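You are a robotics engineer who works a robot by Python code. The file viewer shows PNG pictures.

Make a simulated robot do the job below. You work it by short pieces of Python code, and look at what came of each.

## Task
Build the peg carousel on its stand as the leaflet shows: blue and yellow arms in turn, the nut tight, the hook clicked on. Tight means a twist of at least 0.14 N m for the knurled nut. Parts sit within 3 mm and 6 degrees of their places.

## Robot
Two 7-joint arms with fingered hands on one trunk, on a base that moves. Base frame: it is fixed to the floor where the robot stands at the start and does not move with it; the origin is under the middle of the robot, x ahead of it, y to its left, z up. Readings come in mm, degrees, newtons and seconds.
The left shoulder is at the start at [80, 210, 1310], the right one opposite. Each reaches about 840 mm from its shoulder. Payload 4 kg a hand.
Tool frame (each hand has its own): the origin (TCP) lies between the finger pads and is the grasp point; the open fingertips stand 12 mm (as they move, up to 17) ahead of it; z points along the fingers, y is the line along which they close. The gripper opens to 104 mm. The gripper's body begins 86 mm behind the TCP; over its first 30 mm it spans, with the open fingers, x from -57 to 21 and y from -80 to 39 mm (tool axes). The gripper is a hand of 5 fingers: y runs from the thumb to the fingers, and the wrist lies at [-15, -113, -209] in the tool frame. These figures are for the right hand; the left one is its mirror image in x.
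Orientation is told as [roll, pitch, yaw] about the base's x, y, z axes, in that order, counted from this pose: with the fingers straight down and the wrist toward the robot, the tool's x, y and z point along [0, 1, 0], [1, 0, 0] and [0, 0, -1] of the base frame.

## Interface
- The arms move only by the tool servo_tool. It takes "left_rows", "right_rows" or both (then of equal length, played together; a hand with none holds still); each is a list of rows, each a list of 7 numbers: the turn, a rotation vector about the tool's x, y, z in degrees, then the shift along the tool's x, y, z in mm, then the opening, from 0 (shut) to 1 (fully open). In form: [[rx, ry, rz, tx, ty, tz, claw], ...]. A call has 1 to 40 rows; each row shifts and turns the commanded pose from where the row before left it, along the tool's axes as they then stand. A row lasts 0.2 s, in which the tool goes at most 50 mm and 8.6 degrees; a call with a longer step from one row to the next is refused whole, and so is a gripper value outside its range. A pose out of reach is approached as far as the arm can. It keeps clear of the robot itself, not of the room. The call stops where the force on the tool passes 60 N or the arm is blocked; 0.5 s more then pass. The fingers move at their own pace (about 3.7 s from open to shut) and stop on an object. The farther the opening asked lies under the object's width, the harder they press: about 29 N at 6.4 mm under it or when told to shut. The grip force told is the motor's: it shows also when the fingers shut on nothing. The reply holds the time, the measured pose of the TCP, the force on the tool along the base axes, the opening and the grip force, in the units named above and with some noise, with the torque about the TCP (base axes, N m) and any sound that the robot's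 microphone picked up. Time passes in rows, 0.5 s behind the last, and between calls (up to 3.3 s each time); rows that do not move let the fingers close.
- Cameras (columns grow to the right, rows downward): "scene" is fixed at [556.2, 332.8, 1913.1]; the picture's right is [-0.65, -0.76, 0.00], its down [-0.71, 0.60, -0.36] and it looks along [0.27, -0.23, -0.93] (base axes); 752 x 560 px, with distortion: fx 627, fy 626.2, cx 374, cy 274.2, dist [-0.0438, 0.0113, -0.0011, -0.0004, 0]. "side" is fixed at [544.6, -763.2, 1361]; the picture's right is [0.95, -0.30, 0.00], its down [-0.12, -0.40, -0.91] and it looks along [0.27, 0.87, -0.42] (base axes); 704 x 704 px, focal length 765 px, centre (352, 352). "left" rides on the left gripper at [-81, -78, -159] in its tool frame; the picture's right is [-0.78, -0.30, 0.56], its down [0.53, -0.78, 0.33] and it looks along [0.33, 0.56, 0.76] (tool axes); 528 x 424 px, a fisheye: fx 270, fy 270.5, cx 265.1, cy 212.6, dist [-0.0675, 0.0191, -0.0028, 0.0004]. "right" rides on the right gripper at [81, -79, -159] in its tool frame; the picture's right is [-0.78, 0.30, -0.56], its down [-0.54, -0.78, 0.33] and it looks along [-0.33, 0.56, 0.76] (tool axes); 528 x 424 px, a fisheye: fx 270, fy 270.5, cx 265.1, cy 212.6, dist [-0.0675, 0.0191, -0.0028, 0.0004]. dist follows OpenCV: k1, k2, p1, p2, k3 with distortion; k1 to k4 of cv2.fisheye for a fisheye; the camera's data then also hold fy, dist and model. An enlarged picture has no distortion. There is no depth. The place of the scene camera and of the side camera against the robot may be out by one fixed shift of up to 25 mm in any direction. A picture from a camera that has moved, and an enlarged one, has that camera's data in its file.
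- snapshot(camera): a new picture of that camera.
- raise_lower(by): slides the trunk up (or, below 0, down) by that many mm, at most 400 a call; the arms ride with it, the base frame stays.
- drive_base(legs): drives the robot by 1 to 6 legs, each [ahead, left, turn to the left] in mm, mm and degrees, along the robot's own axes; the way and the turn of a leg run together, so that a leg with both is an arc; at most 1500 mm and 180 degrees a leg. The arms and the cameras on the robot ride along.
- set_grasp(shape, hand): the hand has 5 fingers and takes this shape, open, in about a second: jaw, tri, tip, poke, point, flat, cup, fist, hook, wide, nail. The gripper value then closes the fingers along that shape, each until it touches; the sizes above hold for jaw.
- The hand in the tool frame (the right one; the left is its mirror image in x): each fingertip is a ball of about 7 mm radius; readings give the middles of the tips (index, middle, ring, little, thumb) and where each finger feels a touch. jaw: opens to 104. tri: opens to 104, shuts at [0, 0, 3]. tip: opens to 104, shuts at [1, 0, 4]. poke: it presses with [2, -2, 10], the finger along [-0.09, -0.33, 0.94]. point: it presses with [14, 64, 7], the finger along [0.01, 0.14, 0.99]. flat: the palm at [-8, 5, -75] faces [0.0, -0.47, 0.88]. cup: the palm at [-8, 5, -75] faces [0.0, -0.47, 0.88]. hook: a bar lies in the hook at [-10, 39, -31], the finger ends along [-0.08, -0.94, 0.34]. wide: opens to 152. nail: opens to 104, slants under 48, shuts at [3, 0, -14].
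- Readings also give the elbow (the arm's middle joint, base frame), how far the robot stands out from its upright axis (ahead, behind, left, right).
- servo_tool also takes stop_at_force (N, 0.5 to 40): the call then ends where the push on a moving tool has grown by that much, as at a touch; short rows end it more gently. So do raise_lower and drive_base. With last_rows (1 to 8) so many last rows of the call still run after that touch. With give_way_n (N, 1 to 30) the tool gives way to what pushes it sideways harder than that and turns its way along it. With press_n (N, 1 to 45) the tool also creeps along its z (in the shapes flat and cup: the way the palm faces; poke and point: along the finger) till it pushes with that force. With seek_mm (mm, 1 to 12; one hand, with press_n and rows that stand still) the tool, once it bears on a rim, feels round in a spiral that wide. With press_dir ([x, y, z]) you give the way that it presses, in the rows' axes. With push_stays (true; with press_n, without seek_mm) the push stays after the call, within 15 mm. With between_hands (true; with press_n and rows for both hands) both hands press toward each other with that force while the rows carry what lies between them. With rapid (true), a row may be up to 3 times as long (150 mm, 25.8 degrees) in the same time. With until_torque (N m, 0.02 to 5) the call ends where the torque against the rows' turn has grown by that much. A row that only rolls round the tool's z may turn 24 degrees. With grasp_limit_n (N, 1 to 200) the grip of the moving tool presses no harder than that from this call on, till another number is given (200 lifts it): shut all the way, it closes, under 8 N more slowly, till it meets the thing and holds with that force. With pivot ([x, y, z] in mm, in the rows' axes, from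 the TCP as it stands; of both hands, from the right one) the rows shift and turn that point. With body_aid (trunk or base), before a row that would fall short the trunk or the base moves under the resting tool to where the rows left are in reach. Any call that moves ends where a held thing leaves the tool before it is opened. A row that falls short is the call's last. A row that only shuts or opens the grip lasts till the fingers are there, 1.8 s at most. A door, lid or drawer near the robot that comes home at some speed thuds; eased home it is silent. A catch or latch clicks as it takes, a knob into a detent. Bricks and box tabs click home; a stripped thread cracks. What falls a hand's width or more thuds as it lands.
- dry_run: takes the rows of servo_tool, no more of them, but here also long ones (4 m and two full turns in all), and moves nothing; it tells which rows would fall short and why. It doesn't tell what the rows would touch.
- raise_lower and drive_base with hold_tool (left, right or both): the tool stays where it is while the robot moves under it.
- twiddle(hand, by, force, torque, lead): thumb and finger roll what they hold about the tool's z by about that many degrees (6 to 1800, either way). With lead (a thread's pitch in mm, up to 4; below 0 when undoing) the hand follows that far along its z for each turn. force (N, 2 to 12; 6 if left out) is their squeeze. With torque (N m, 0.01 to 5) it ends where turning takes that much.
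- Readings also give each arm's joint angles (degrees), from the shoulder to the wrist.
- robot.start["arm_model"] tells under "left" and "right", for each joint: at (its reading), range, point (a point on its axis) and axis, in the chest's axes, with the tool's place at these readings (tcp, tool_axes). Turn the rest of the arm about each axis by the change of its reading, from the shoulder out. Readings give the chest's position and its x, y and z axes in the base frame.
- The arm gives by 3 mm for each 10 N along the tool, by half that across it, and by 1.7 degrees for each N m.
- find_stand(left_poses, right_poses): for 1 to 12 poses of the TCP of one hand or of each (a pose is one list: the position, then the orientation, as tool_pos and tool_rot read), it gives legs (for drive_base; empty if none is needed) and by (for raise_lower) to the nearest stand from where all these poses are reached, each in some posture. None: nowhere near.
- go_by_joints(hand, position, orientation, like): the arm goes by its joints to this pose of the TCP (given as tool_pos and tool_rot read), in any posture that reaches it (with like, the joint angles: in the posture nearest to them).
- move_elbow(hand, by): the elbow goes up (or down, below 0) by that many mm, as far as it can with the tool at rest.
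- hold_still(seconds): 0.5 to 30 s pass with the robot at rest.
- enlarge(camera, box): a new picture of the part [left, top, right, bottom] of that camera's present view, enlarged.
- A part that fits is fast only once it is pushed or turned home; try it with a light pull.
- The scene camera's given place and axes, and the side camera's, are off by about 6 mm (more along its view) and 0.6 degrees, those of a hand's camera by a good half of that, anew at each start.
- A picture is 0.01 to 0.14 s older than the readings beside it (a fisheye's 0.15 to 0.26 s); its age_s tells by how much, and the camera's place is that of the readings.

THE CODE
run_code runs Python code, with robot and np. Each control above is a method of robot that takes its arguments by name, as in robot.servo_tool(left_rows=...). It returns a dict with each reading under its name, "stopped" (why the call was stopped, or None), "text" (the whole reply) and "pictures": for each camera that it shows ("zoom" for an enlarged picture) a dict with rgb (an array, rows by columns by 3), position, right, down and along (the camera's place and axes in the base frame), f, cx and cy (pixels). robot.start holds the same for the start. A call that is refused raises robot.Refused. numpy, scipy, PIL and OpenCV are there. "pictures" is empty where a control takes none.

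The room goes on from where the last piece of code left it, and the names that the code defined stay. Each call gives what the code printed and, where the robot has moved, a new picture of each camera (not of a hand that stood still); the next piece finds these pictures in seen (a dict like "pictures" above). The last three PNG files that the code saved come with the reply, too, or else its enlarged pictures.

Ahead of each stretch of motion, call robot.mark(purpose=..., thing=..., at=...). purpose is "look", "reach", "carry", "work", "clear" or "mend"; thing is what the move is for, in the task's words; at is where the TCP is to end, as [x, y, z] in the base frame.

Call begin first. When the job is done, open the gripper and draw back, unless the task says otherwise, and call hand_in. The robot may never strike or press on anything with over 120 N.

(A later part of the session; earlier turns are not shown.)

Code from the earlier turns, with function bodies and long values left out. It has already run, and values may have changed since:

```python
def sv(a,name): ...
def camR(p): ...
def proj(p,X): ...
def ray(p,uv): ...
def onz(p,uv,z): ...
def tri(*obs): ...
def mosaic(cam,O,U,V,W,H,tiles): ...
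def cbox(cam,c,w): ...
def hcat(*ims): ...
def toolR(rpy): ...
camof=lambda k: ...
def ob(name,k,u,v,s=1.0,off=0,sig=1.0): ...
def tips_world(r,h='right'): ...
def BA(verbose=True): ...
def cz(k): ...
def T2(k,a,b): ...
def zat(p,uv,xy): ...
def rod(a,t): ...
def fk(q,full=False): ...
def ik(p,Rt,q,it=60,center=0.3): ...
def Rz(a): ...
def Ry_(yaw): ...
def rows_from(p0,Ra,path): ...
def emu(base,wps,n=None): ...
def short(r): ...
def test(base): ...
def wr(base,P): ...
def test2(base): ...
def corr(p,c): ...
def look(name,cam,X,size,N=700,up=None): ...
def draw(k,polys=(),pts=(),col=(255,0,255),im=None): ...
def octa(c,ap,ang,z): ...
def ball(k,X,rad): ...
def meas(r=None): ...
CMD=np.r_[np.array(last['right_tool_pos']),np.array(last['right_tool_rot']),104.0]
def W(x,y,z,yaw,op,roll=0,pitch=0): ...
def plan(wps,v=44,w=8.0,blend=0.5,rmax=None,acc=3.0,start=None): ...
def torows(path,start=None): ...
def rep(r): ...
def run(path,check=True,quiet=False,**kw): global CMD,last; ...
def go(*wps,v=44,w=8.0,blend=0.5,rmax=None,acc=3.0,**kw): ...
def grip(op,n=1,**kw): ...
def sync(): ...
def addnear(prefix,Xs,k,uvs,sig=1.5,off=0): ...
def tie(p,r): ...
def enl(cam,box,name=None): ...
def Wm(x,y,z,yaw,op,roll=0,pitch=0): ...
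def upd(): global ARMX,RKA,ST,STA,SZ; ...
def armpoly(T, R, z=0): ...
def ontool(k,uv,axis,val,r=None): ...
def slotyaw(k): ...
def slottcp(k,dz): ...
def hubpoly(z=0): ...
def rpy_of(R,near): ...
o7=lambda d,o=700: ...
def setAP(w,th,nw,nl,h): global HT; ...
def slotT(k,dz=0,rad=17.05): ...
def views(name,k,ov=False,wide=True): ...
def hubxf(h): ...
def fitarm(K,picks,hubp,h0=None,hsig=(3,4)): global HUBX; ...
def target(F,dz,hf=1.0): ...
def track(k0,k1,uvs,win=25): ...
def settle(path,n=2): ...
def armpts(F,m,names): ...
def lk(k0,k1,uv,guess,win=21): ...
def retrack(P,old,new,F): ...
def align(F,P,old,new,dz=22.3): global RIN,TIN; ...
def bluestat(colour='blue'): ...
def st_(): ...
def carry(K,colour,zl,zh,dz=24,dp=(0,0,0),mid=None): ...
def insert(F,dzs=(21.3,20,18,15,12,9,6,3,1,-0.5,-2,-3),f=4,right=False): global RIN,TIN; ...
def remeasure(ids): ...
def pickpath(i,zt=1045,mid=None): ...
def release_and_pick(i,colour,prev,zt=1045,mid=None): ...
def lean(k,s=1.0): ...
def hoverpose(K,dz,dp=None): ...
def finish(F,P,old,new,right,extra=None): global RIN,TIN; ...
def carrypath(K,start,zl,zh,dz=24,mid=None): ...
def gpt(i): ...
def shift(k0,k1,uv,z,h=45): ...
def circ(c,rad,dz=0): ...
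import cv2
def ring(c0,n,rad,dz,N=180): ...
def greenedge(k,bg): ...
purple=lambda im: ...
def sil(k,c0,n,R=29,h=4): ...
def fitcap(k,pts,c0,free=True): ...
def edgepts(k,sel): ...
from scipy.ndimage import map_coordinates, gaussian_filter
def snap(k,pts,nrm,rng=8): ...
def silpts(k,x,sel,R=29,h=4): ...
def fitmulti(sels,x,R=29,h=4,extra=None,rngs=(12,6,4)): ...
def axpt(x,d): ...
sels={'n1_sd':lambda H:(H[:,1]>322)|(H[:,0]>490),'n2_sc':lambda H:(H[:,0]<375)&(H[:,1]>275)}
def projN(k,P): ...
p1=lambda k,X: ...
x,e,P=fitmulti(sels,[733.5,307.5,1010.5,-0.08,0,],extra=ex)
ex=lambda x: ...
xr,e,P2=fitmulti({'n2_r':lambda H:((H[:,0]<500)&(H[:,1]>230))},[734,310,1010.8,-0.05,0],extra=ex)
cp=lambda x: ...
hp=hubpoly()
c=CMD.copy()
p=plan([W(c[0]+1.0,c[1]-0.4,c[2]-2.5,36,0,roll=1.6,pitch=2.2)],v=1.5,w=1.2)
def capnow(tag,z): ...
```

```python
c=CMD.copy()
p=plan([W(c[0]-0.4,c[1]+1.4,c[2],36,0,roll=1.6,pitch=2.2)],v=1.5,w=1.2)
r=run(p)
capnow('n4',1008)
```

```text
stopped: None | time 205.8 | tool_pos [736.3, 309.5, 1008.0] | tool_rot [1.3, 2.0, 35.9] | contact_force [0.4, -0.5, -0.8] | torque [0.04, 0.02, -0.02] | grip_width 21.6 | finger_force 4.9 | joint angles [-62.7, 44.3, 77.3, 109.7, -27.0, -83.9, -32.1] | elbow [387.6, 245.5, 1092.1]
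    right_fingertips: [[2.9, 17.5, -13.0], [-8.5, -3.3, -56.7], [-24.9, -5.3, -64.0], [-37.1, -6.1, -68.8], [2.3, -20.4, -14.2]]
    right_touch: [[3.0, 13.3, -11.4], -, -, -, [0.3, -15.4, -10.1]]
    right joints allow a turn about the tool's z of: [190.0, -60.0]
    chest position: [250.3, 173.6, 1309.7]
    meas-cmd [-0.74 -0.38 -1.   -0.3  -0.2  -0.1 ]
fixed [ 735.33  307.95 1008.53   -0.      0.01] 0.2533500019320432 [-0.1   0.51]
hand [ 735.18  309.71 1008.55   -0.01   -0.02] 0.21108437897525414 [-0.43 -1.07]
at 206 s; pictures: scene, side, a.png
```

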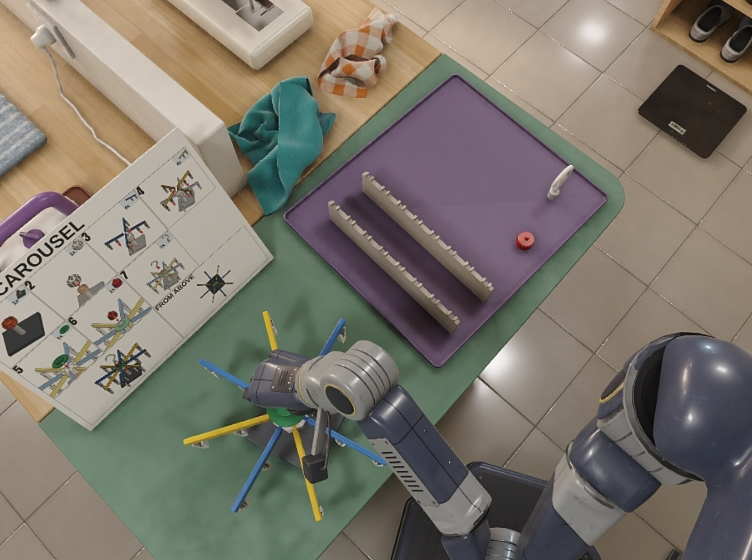

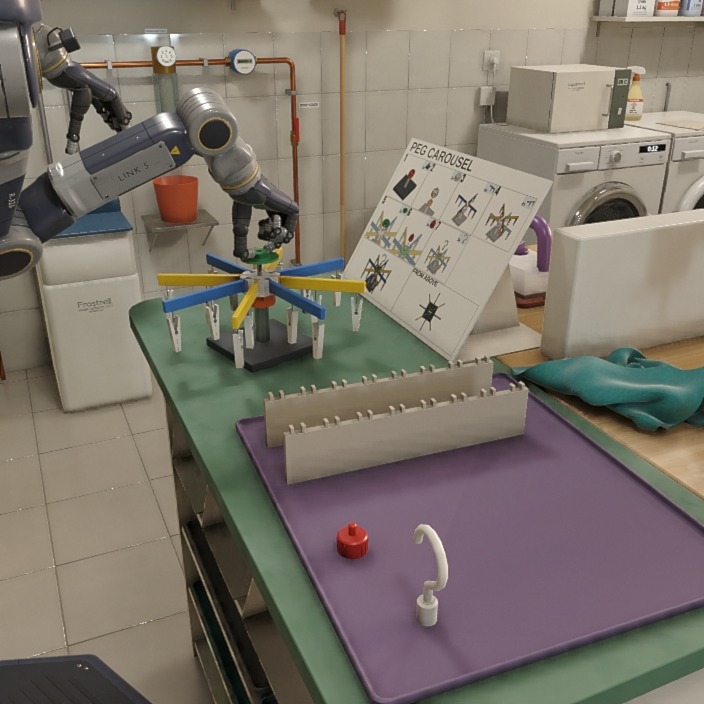

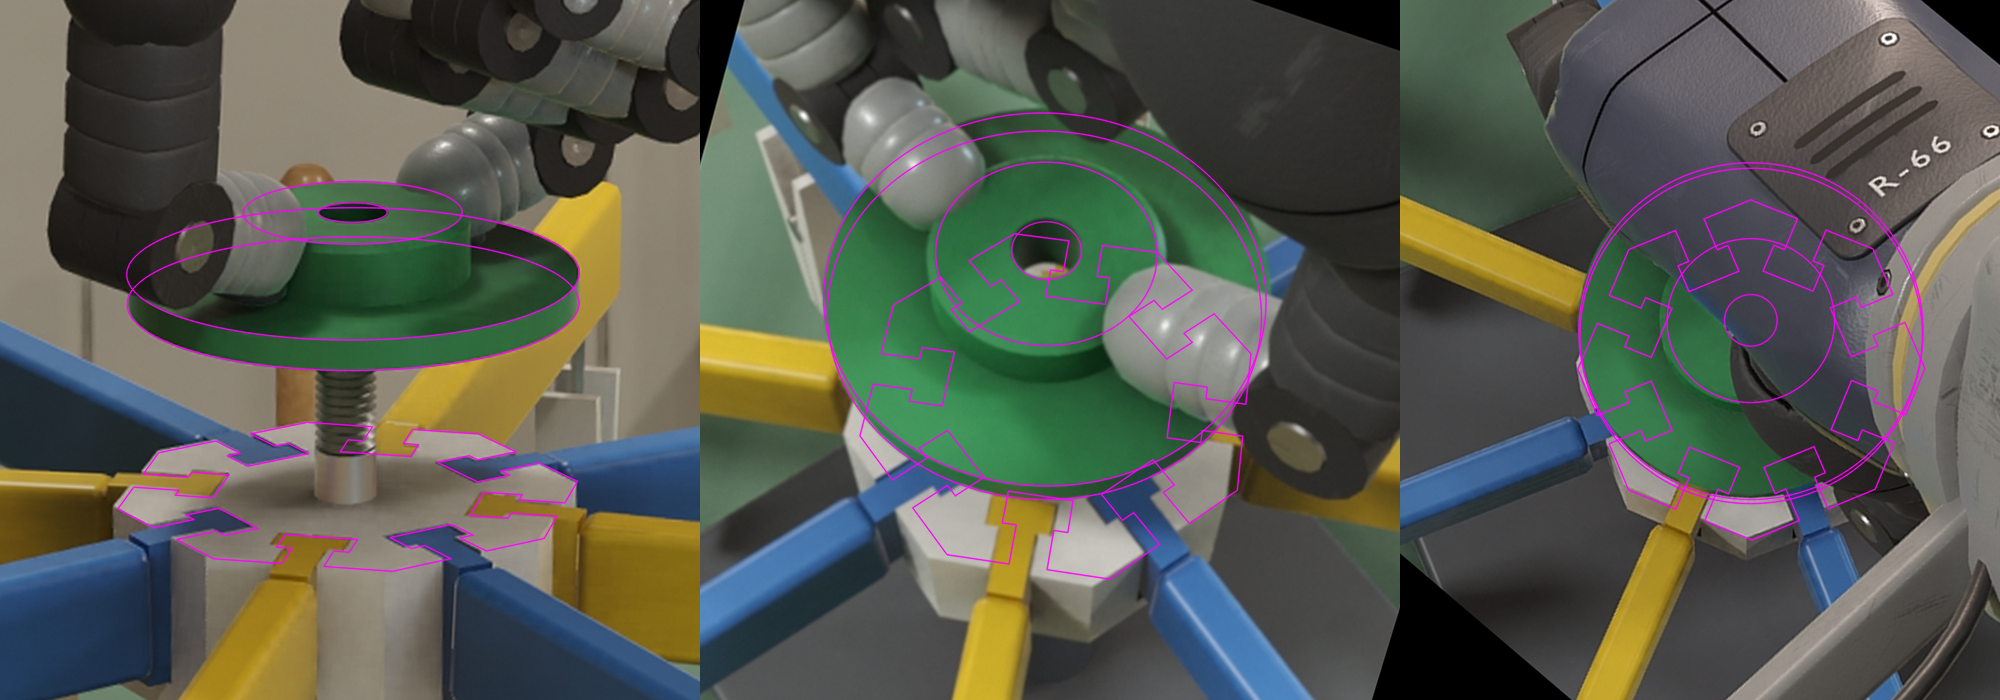

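```python
c=CMD.copy()
p=plan([W(c[0]-0.5,c[1],c[2]-1,36,0,roll=1.6,pitch=2.2),W(c[0]-0.5,c[1],c[2]-7,36,0,roll=1.6,pitch=2.2)],v=1.0,w=1.2)
r=run(p,stop_at_force=2.5)
capnow('n5',meas()[2]+1.5)
```

```text
stopped: None | time 208.2 | tool_pos [736.6, 308.6, 999.8] | tool_rot [1.3, 2.0, 35.9] | contact_force [0.5, -0.4, -0.6] | torque [-0.02, 0.02, 0.02] | grip_width 21.6 | finger_force 4.7 | joint angles [-63.7, 43.3, 78.3, 109.4, -26.1, -82.9, -31.6] | elbow [385.7, 237.2, 1088.0]
    right_fingertips: [[2.9, 17.5, -13.0], [-8.5, -3.3, -56.7], [-24.9, -5.3, -64.0], [-37.1, -6.1, -68.8], [2.3, -20.4, -14.2]]
    right_touch: [[2.9, 12.6, -11.9], -, -, -, [-0.3, -15.3, -10.8]]
    right joints allow a turn about the tool's z of: [190.0, -60.0]
    chest position: [250.2, 173.5, 1309.6]
    meas-cmd [ 0.06 -1.28 -2.2  -0.3  -0.2  -0.1 ]
fixed [ 734.67  308.44 1001.27   -0.01    0.02] 0.8348314972647348 [-0.42  1.01]
hand [ 735.08  308.74 1001.26   -0.01   -0.01] 0.1946027348033538 [-0.53 -0.4 ]
at 208 s; pictures: scene, right, side, a.png
```

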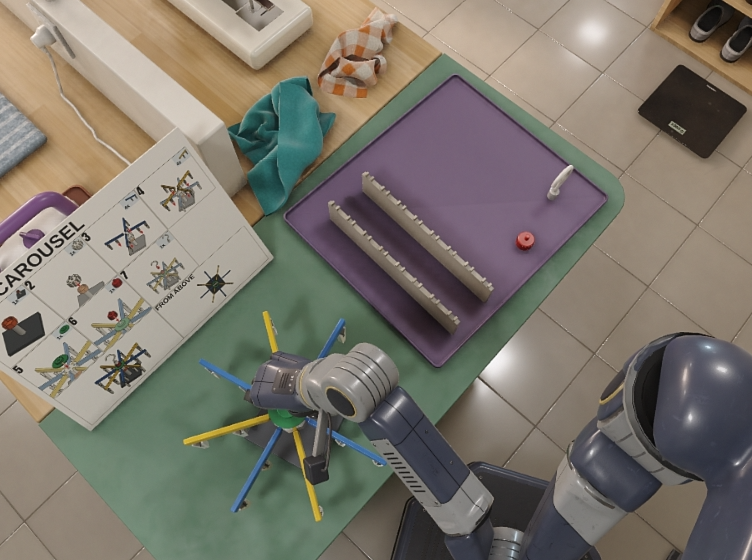

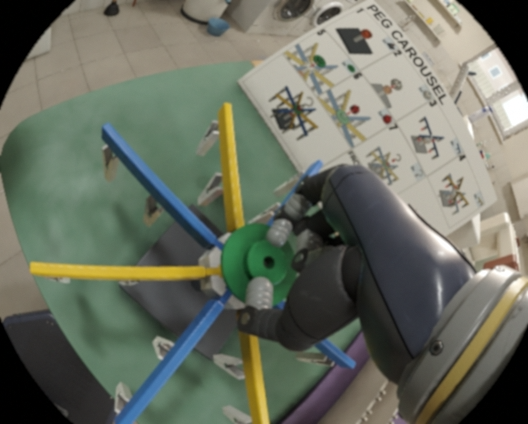

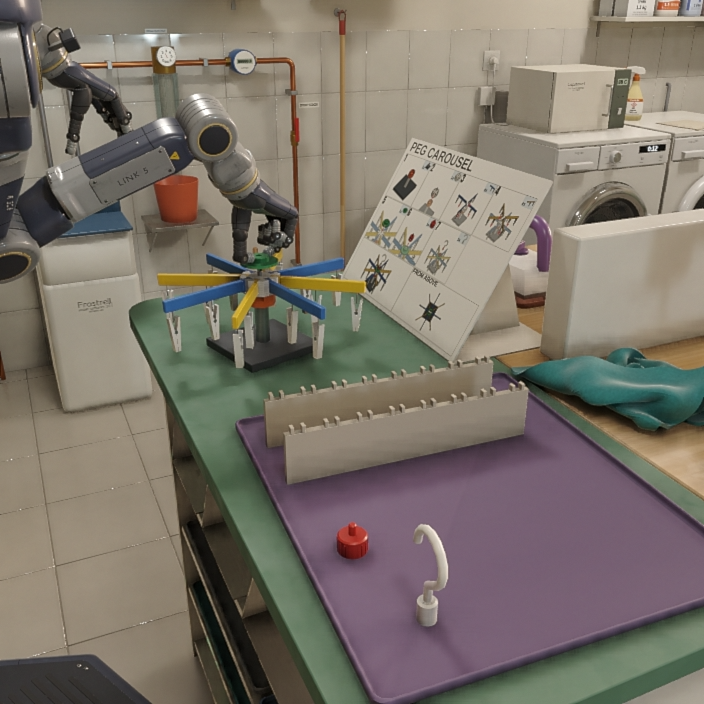

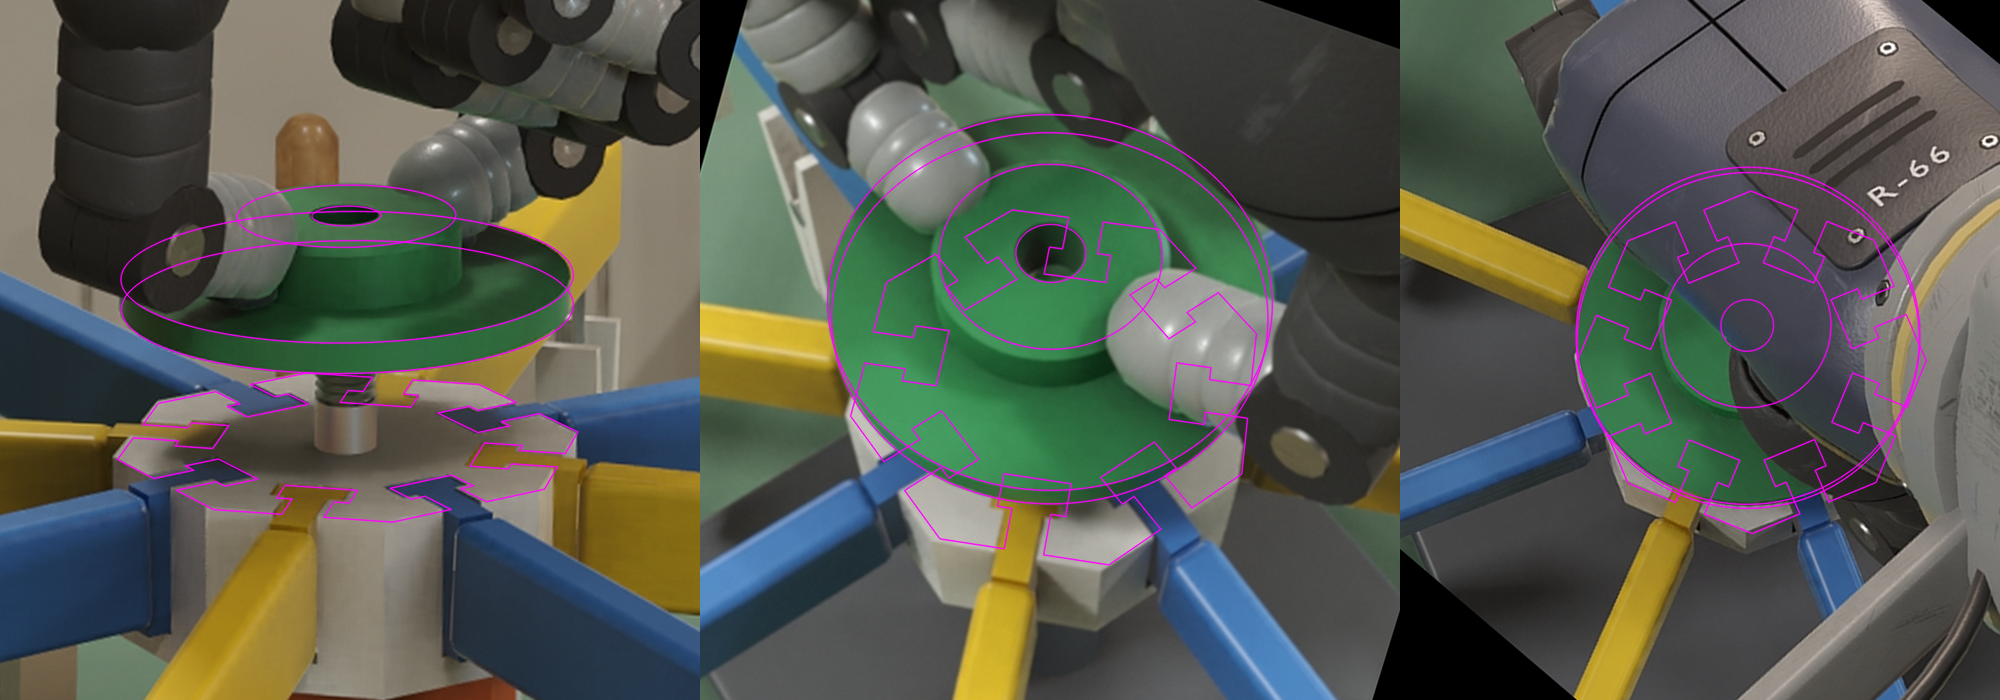

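```python
c=CMD.copy()
p=plan([W(c[0],c[1],c[2]-20.5,36,0,roll=1.6,pitch=2.2)],v=2.2,w=1.2)
r=run(p,stop_at_force=3)
look('n6','side',(735,308,990),90);look('n6','right',(735,309,990),100)
sv(hcat(draw('n6_sd'),draw('n6_r')),'a.png')
```

```text
stopped: None | time 211.1 | tool_pos [736.6, 308.2, 981.2] | tool_rot [1.3, 2.0, 35.9] | contact_force [1.0, 0.1, 1.1] | torque [-0.02, 0.02, -0.01] | grip_width 21.6 | finger_force 5.2 | joint angles [-65.4, 41.6, 81.5, 107.9, -24.1, -79.6, -31.6] | elbow [378.4, 228.2, 1081.7]
    right_fingertips: [[2.9, 17.5, -13.0], [-8.5, -3.3, -56.7], [-24.9, -5.3, -64.0], [-37.1, -6.1, -68.8], [2.3, -20.4, -14.2]]
    right_touch: [[2.8, 13.5, -11.9], -, -, -, [0.0, -14.8, -10.4]]
    right joints allow a turn about the tool's z of: [190.0, -140.0]
    chest position: [250.2, 173.5, 1309.8]
    meas-cmd [ 0.06 -1.68 -0.3  -0.3  -0.2  -0.1 ]
at 211 s; pictures: scene, right, side, a.png
```

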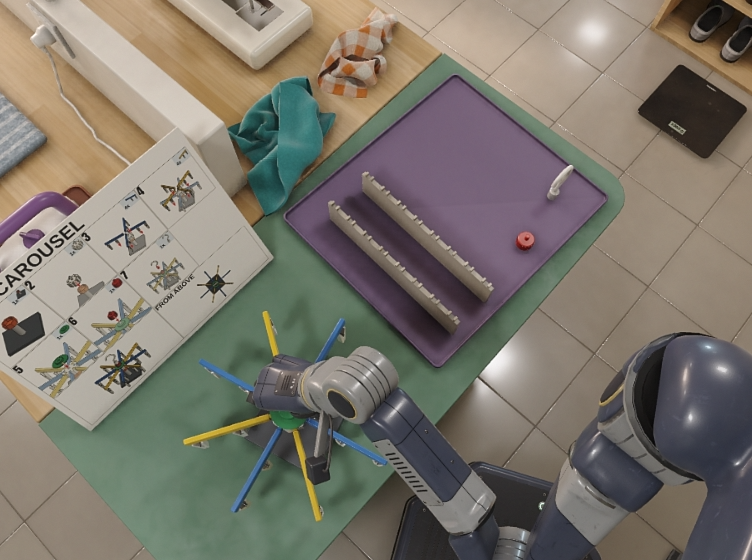

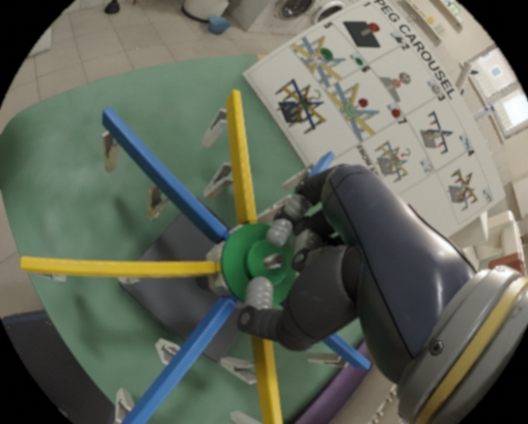

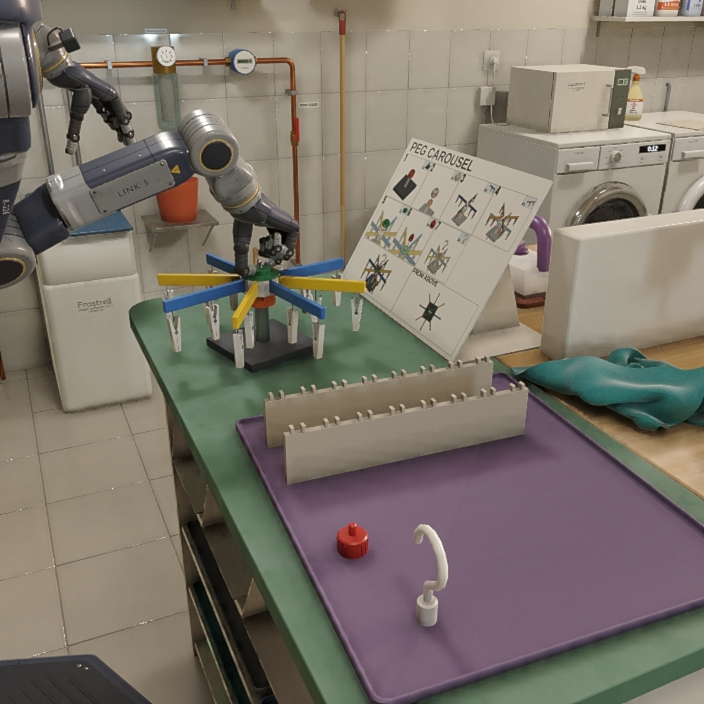

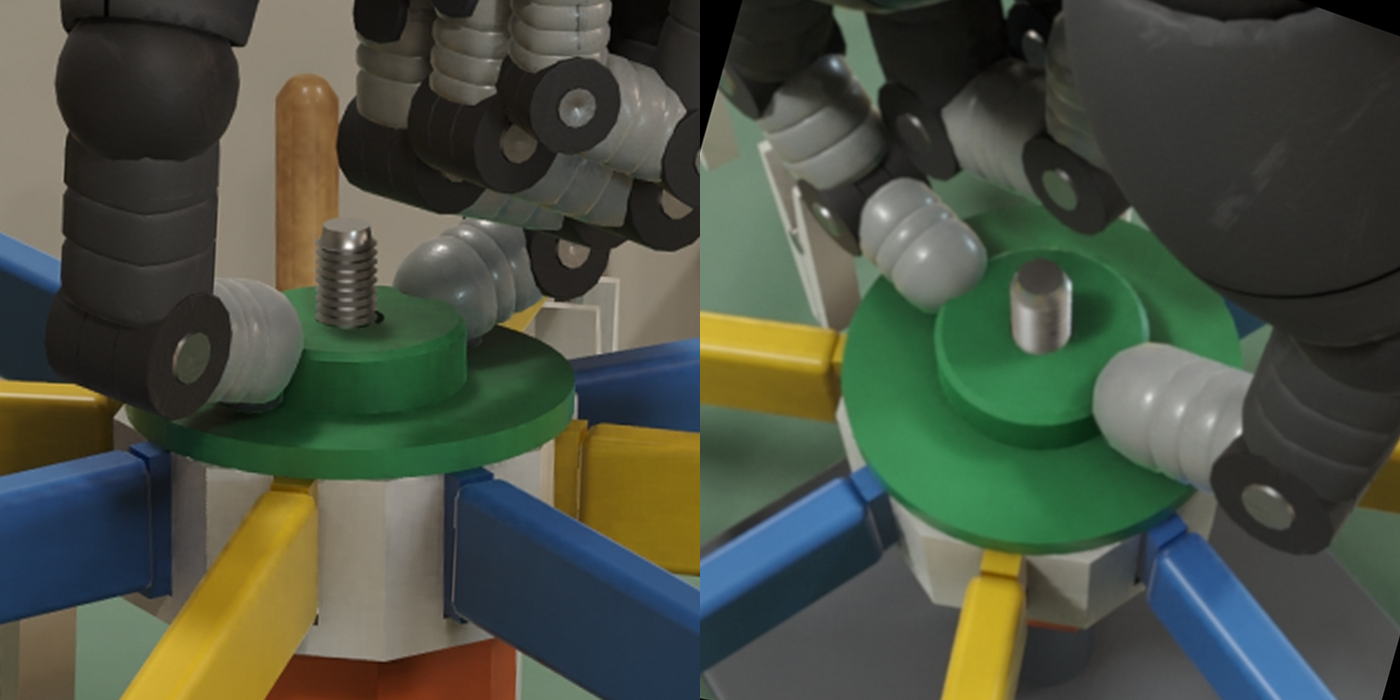

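```python
look('p1','side',(720.5,-200.5,881),55);look('p1','scene',(720.5,-200.5,885),55)
N0=np.array([720.5,-200.5,865.3])
nutp=lambda c,n=(0,0,1):[ring(c,n,*a) for a in ((15.3,0),(15.3,17.5),(4,18.5),(4,30.9))]
sv(hcat(draw('p1_sd',polys=nutp(N0)),draw('p1_sc',polys=nutp(N0))),'a.png')
look('p2','side',(754,-309,910),110);look('p2','scene',(754,-309,915),110)
sv(hcat(draw('p2_sd'),draw('p2_sc')),'b.png')
```

```text
at 211 s; pictures: a.png, b.png
```

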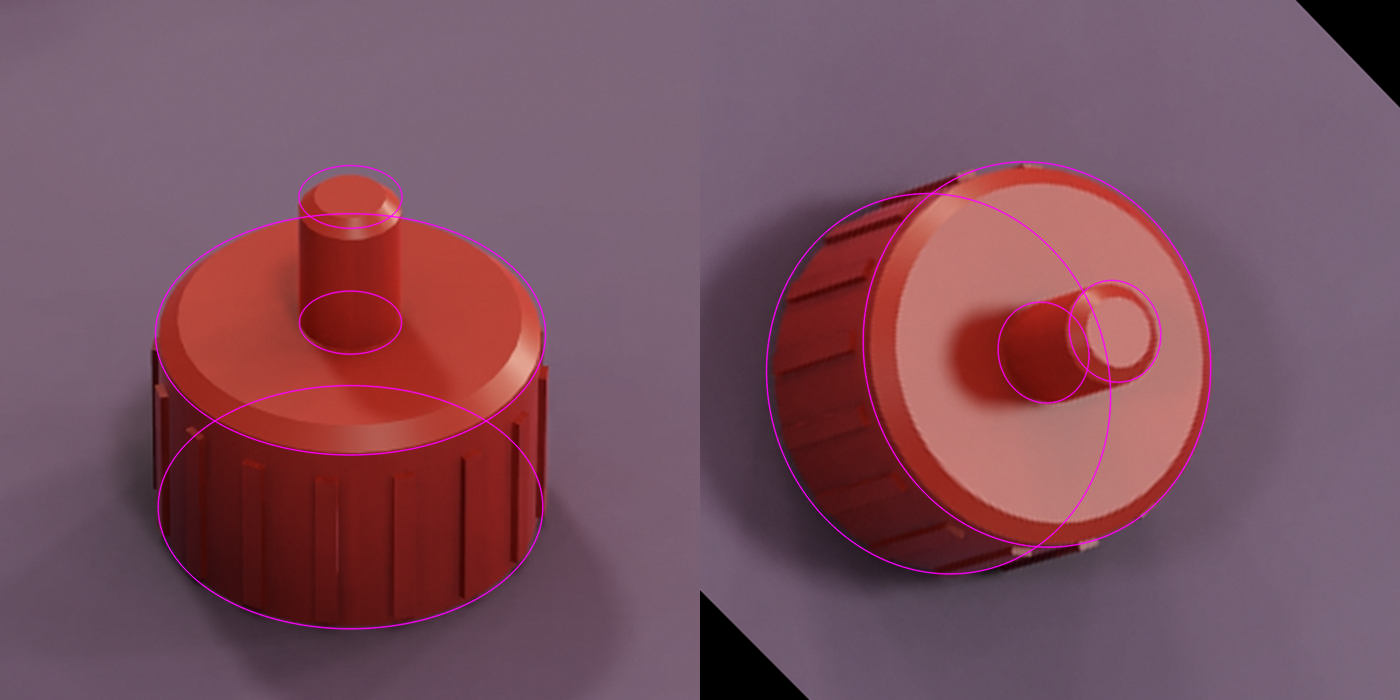

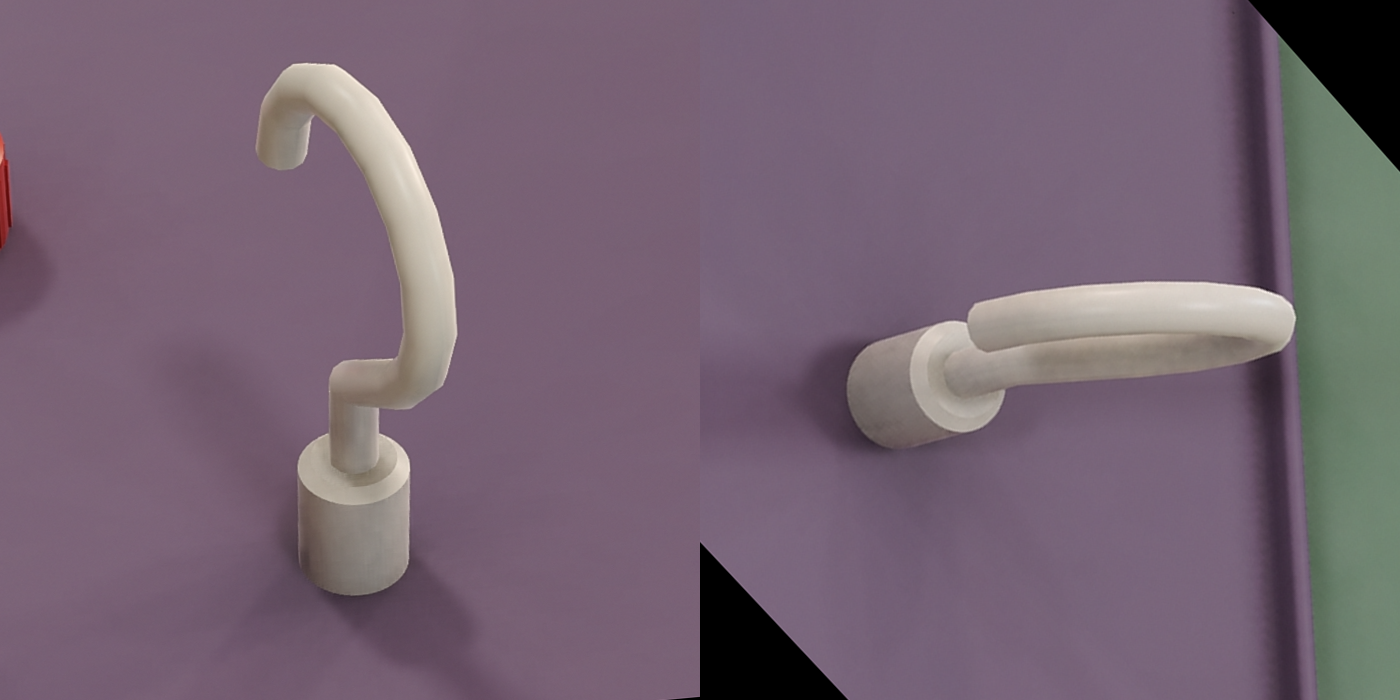

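```python
robot.mark(purpose='clear',thing='green cap',at=[736,300,1045])
r=grip(40,1,quiet=True)
c=CMD.copy()
r=go(W(c[0],c[1],1015,36,44,roll=1.6,pitch=2.2),W(736,300,1050,34,48),v=22,quiet=True)
robot.mark(purpose='reach',thing='knurled nut',at=[719.5,-200.5,879])
last=robot.set_grasp(shape='tip',hand='right'); rep(last); CMD[6]=104
yaw=-30
tg=np.array([720.5-0.8,-200.5+0.5,0])-toolR([0,0,yaw])@np.array([1,0,0])
r=go(W(740,60,1050,0,70),W(tg[0],tg[1],1000,yaw,52),W(tg[0],tg[1],905,yaw,50))
r=grip(50,1)
look('q1','right',(720.5,-200.5,890),100);look('q1','side',(720.5,-200.5,895),100);look('q1','scene',(720.5,-200.5,895),120)
T=tips_world(last)
sv(hcat(*[draw(k,polys=nutp(N0),pts=[T[0],T[4]]) for k in ('q1_r','q1_sd','q1_sc')])[:,:2000],'a.png')
```

```text
stopped: None | time 215.5 | tool_pos [735.2, 299.1, 1048.8] | tool_rot [-0.3, 0.0, 34.0] | contact_force [0.2, 0.7, -1.0] | torque [-0.02, -0.03, 0.0] | grip_width 95.7 | finger_force 0.0 | joint angles [-62.0, 47.9, 72.9, 114.7, -32.5, -87.8, -32.7] | elbow [391.2, 254.7, 1103.5]
    right_fingertips: [[-0.7, 56.9, 2.4], [-9.2, -4.1, -46.7], [-24.5, -6.9, -55.5], [-35.8, -8.0, -61.5], [0.7, -57.8, 1.6]]
    chest position: [250.8, 174.9, 1309.6]
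stopped: None | time 220.2 | tool_pos [720.9, -202.7, 902.0] | tool_rot [-0.1, 0.0, -29.9] | contact_force [0.1, -0.7, 0.3] | torque [0.01, -0.04, -0.04] | grip_width 49.6 | finger_force 0.0 | joint angles [5.0, 31.6, 99.7, 104.7, -3.3, -72.8, -50.6] | elbow [562.7, 130.0, 1057.2]
    right_fingertips: [[-0.1, 31.5, 4.6], [-9.2, -4.1, -46.7], [-24.7, -6.8, -54.7], [-36.0, -8.2, -60.9], [0.5, -33.2, 3.1]]
    right joints allow a turn about the tool's z of: [210.0, -80.0]
    chest position: [249.1, 173.6, 1310.6]
    meas-cmd [ 1.7  -1.83 -3.   -0.1   0.    0.1 ]
stopped: None | time 220.4 | tool_pos [720.9, -202.7, 902.0] | tool_rot [-0.1, -0.1, -29.9] | contact_force [0.3, 0.3, -0.1] | torque [-0.02, -0.01, 0.0] | grip_width 49.6 | finger_force 0.1 | joint angles [5.0, 31.6, 99.7, 104.7, -3.3, -72.8, -50.5] | elbow [562.7, 130.0, 1057.2]
    right_mean force: [-0.59, 0.23, 0.0]
    right_fingertips: [[-0.1, 31.5, 4.6], [-9.2, -4.1, -46.7], [-24.7, -6.8, -54.7], [-36.0, -8.2, -60.9], [0.5, -33.2, 3.1]]
    right joints allow a turn about the tool's z of: [210.0, -80.0]
    chest position: [249.1, 173.6, 1310.6]
    meas-cmd [ 1.7  -1.83 -3.   -0.1  -0.1   0.1 ]
at 220 s; pictures: scene, right, side, a.png
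```

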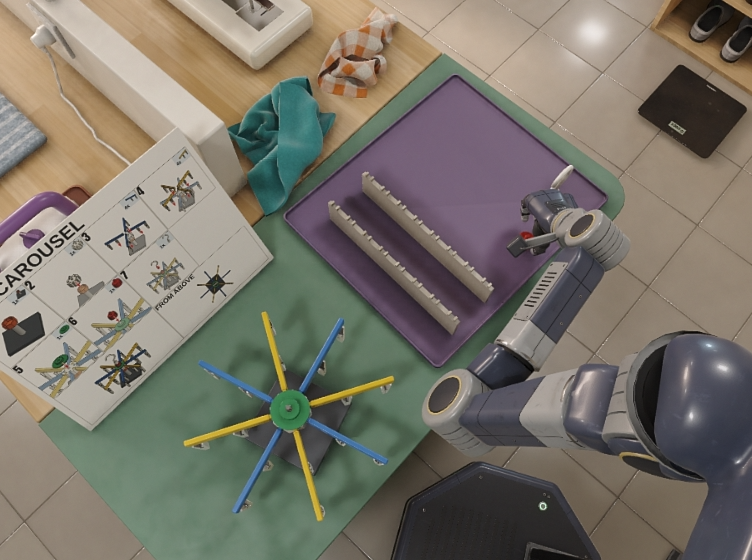

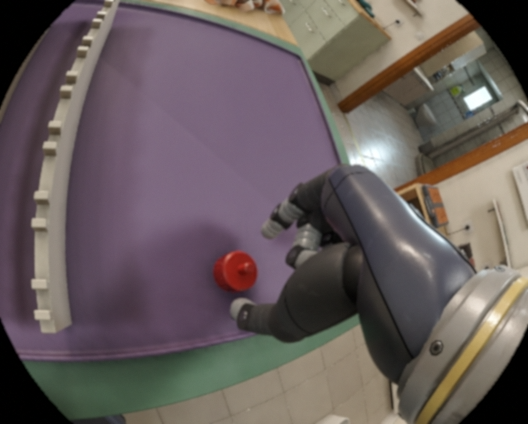

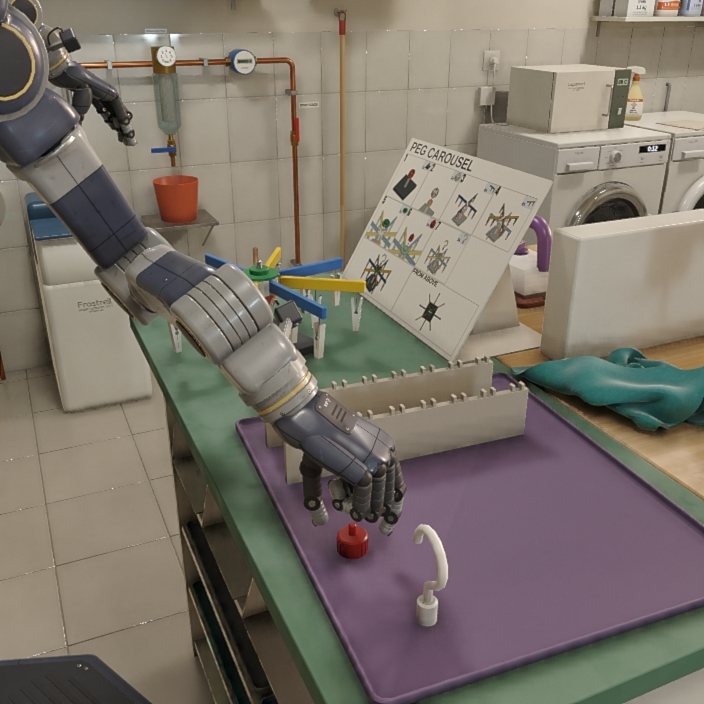

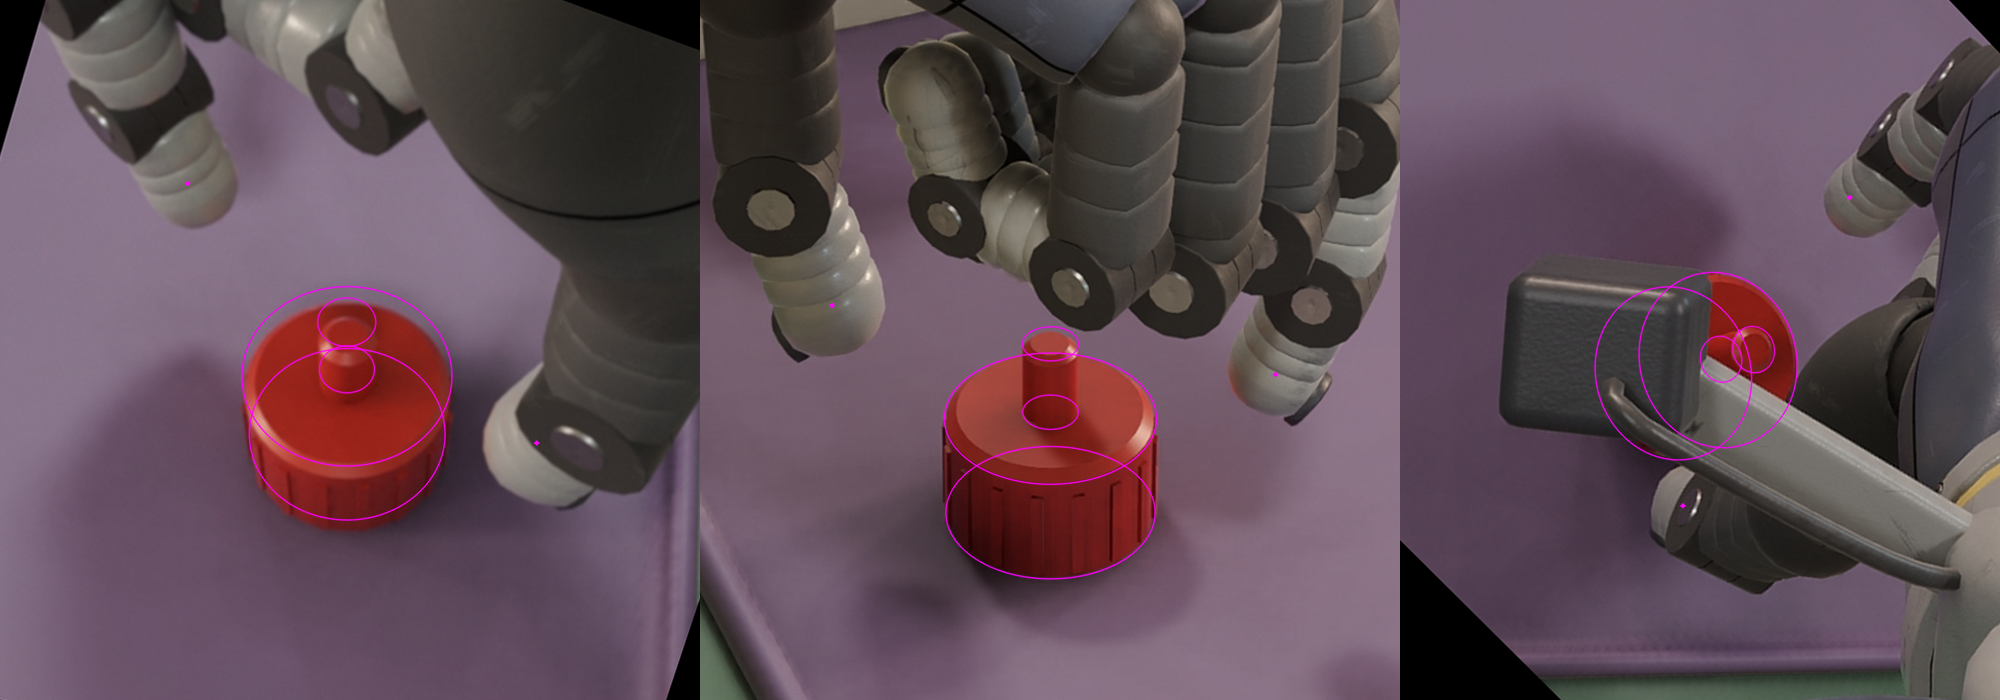

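```python
c=CMD.copy()
r=go(W(c[0]+0.3,c[1]+2.0,893,-30,46),W(c[0]+0.3,c[1]+2.0,880.5,-30,42),v=9)
def nutfit(k,top_uv,x0):
    pass
look('q2','right',(720.5,-200.5,880),80);look('q2','side',(720.5,-200.5,880),90)
T=tips_world(last)
N1=np.array([720.3,-199.5,864.3])
nutp=lambda c,n=(0,0,1):[ring(c,n,*a) for a in ((15,0),(15,17.5),(4,19),(2.8,31))]
sv(hcat(draw('q2_r',polys=nutp(N1),pts=[T[0],T[4]]),draw('q2_sd',polys=nutp(N0),pts=[T[0],T[4]])),'a.png')
m=meas(); print(toolR(m[3:6]).T@(N1-m[:3]))
```

```text
stopped: None | time 221.8 | tool_pos [717.5, -201.0, 879.7] | tool_rot [0.0, -0.1, -29.9] | contact_force [0.4, 0.4, 0.7] | torque [-0.04, 0.02, 0.03] | grip_width 43.6 | finger_force 0.0 | joint angles [1.9, 30.2, 103.7, 102.0, -1.1, -68.8, -51.3] | elbow [552.6, 136.4, 1052.8]
    right_fingertips: [[0.0, 28.2, 2.8], [-9.2, -4.1, -46.7], [-25.1, -7.4, -56.1], [-36.0, -8.2, -60.9], [-0.1, -30.3, 2.5]]
    right joints allow a turn about the tool's z of: [60.0, -90.0]
    chest position: [249.1, 173.6, 1310.6]
    meas-cmd [-2.   -2.13 -0.8   0.   -0.1   0.1 ]
[ 2.7   1.65 15.4 ]
at 222 s; pictures: scene, right, side, a.png
```

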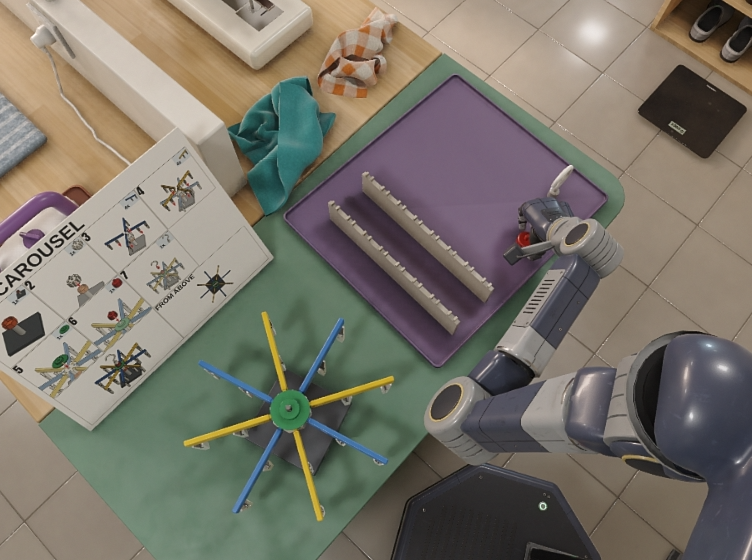

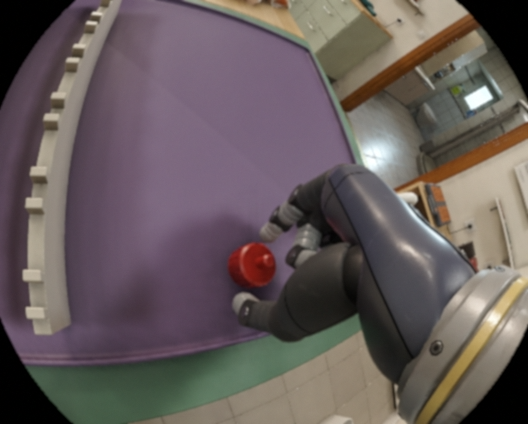

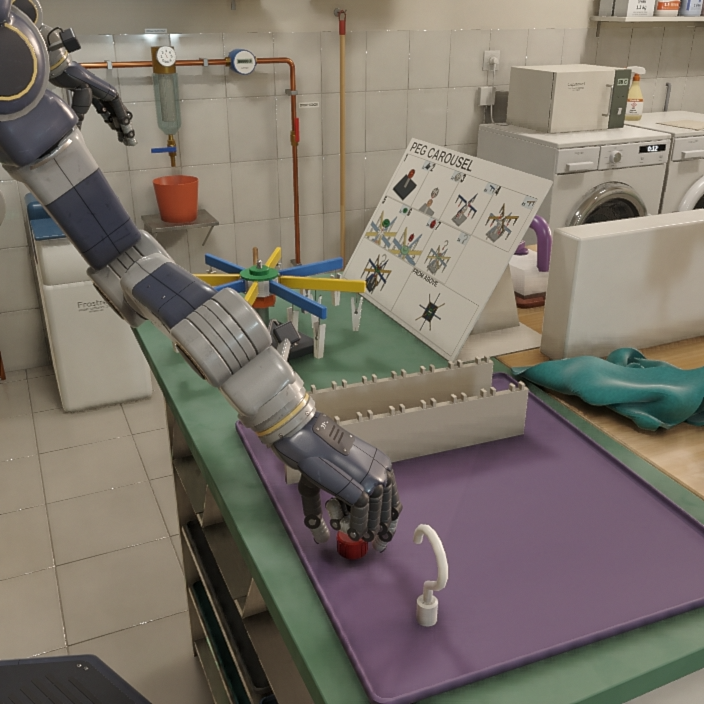

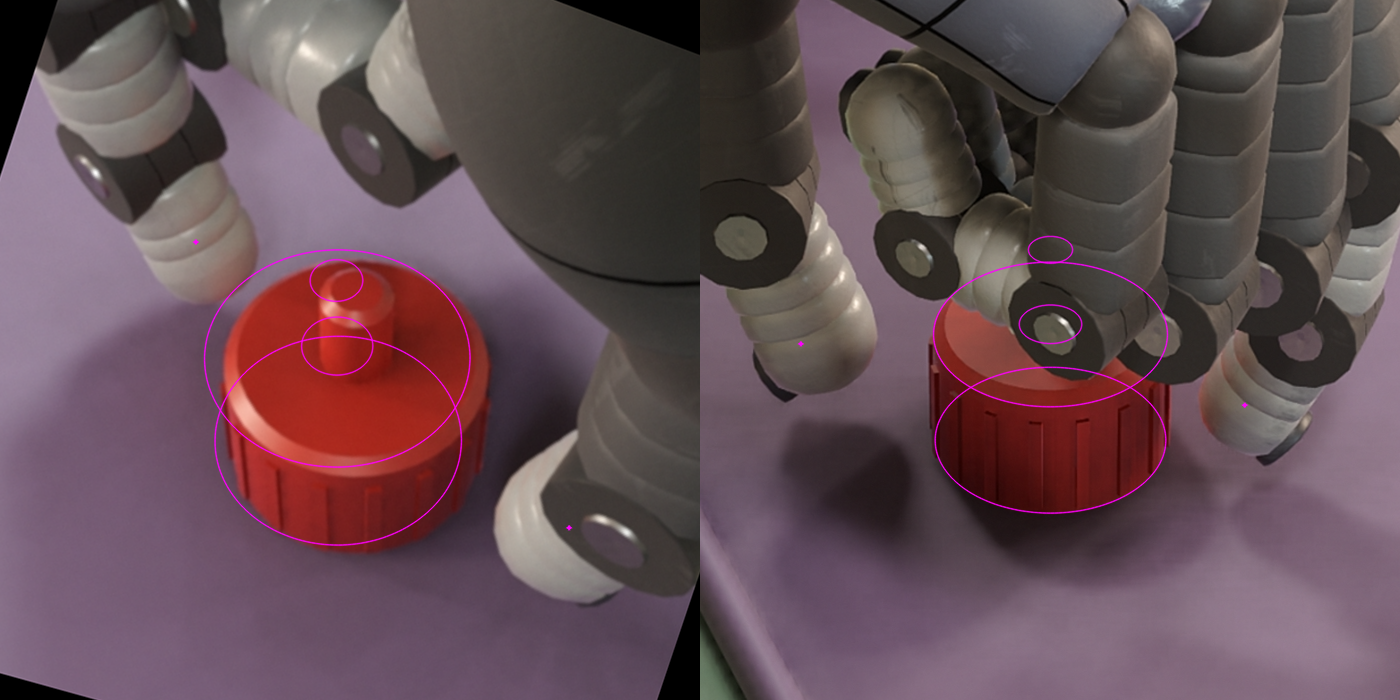

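```python
for zz in (-14,-15.6,-17): print(ontool('q2_r',(358,290),2,zz))
print('idx',ontool('q2_r',(203,250),2,2.8),'th',ontool('q2_r',(565,532),2,2.5))
```

```text
[  1.19  -0.1  -14.  ]
[  2.09  -0.93 -15.6 ]
[  2.87  -1.65 -17.  ]
idx [ 0.28 26.55  2.8 ] th [  0.62 -30.37   2.5 ]
at 222 s; pictures: none, as the robot has not moved
```

```python
c=CMD.copy()
r=go(W(c[0]+1.2,c[1]+0.9,878.5,-30,38),v=1.5)
look('q3','right',(720.5,-200.5,880),80);look('q3','side',(720.5,-200.5,880),90)
T=tips_world(last)
m=meas(); Rt=toolR(m[3:6]); Nt=m[:3]+Rt@np.array([0.5,-1.5,m[2]-864.3])
sv(hcat(draw('q3_r',polys=nutp(Nt),pts=[T[0],T[4]]),draw('q3_sd',polys=nutp(N0),pts=[T[0],T[4]])),'a.png')
```

```text
stopped: None | time 223.3 | tool_pos [721.3, -199.1, 876.9] | tool_rot [-0.1, -0.1, -29.9] | contact_force [-0.4, 0.5, 0.3] | torque [0.01, -0.02, 0.0] | grip_width 37.8 | finger_force 0.0 | joint angles [1.6, 30.2, 103.9, 101.4, -1.1, -68.1, -51.2] | elbow [554.3, 135.8, 1053.5]
    right_fingertips: [[0.0, 27.4, 4.3], [-9.2, -4.1, -46.7], [-24.7, -7.2, -54.8], [-36.9, -7.3, -62.2], [0.1, -26.2, 3.9]]
    right joints allow a turn about the tool's z of: [60.0, -90.0]
    chest position: [249.1, 173.6, 1310.6]
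    meas-cmd [ 0.6  -1.13 -1.6  -0.1  -0.1   0.1 ]
at 223 s; pictures: scene, right, side, a.png
```

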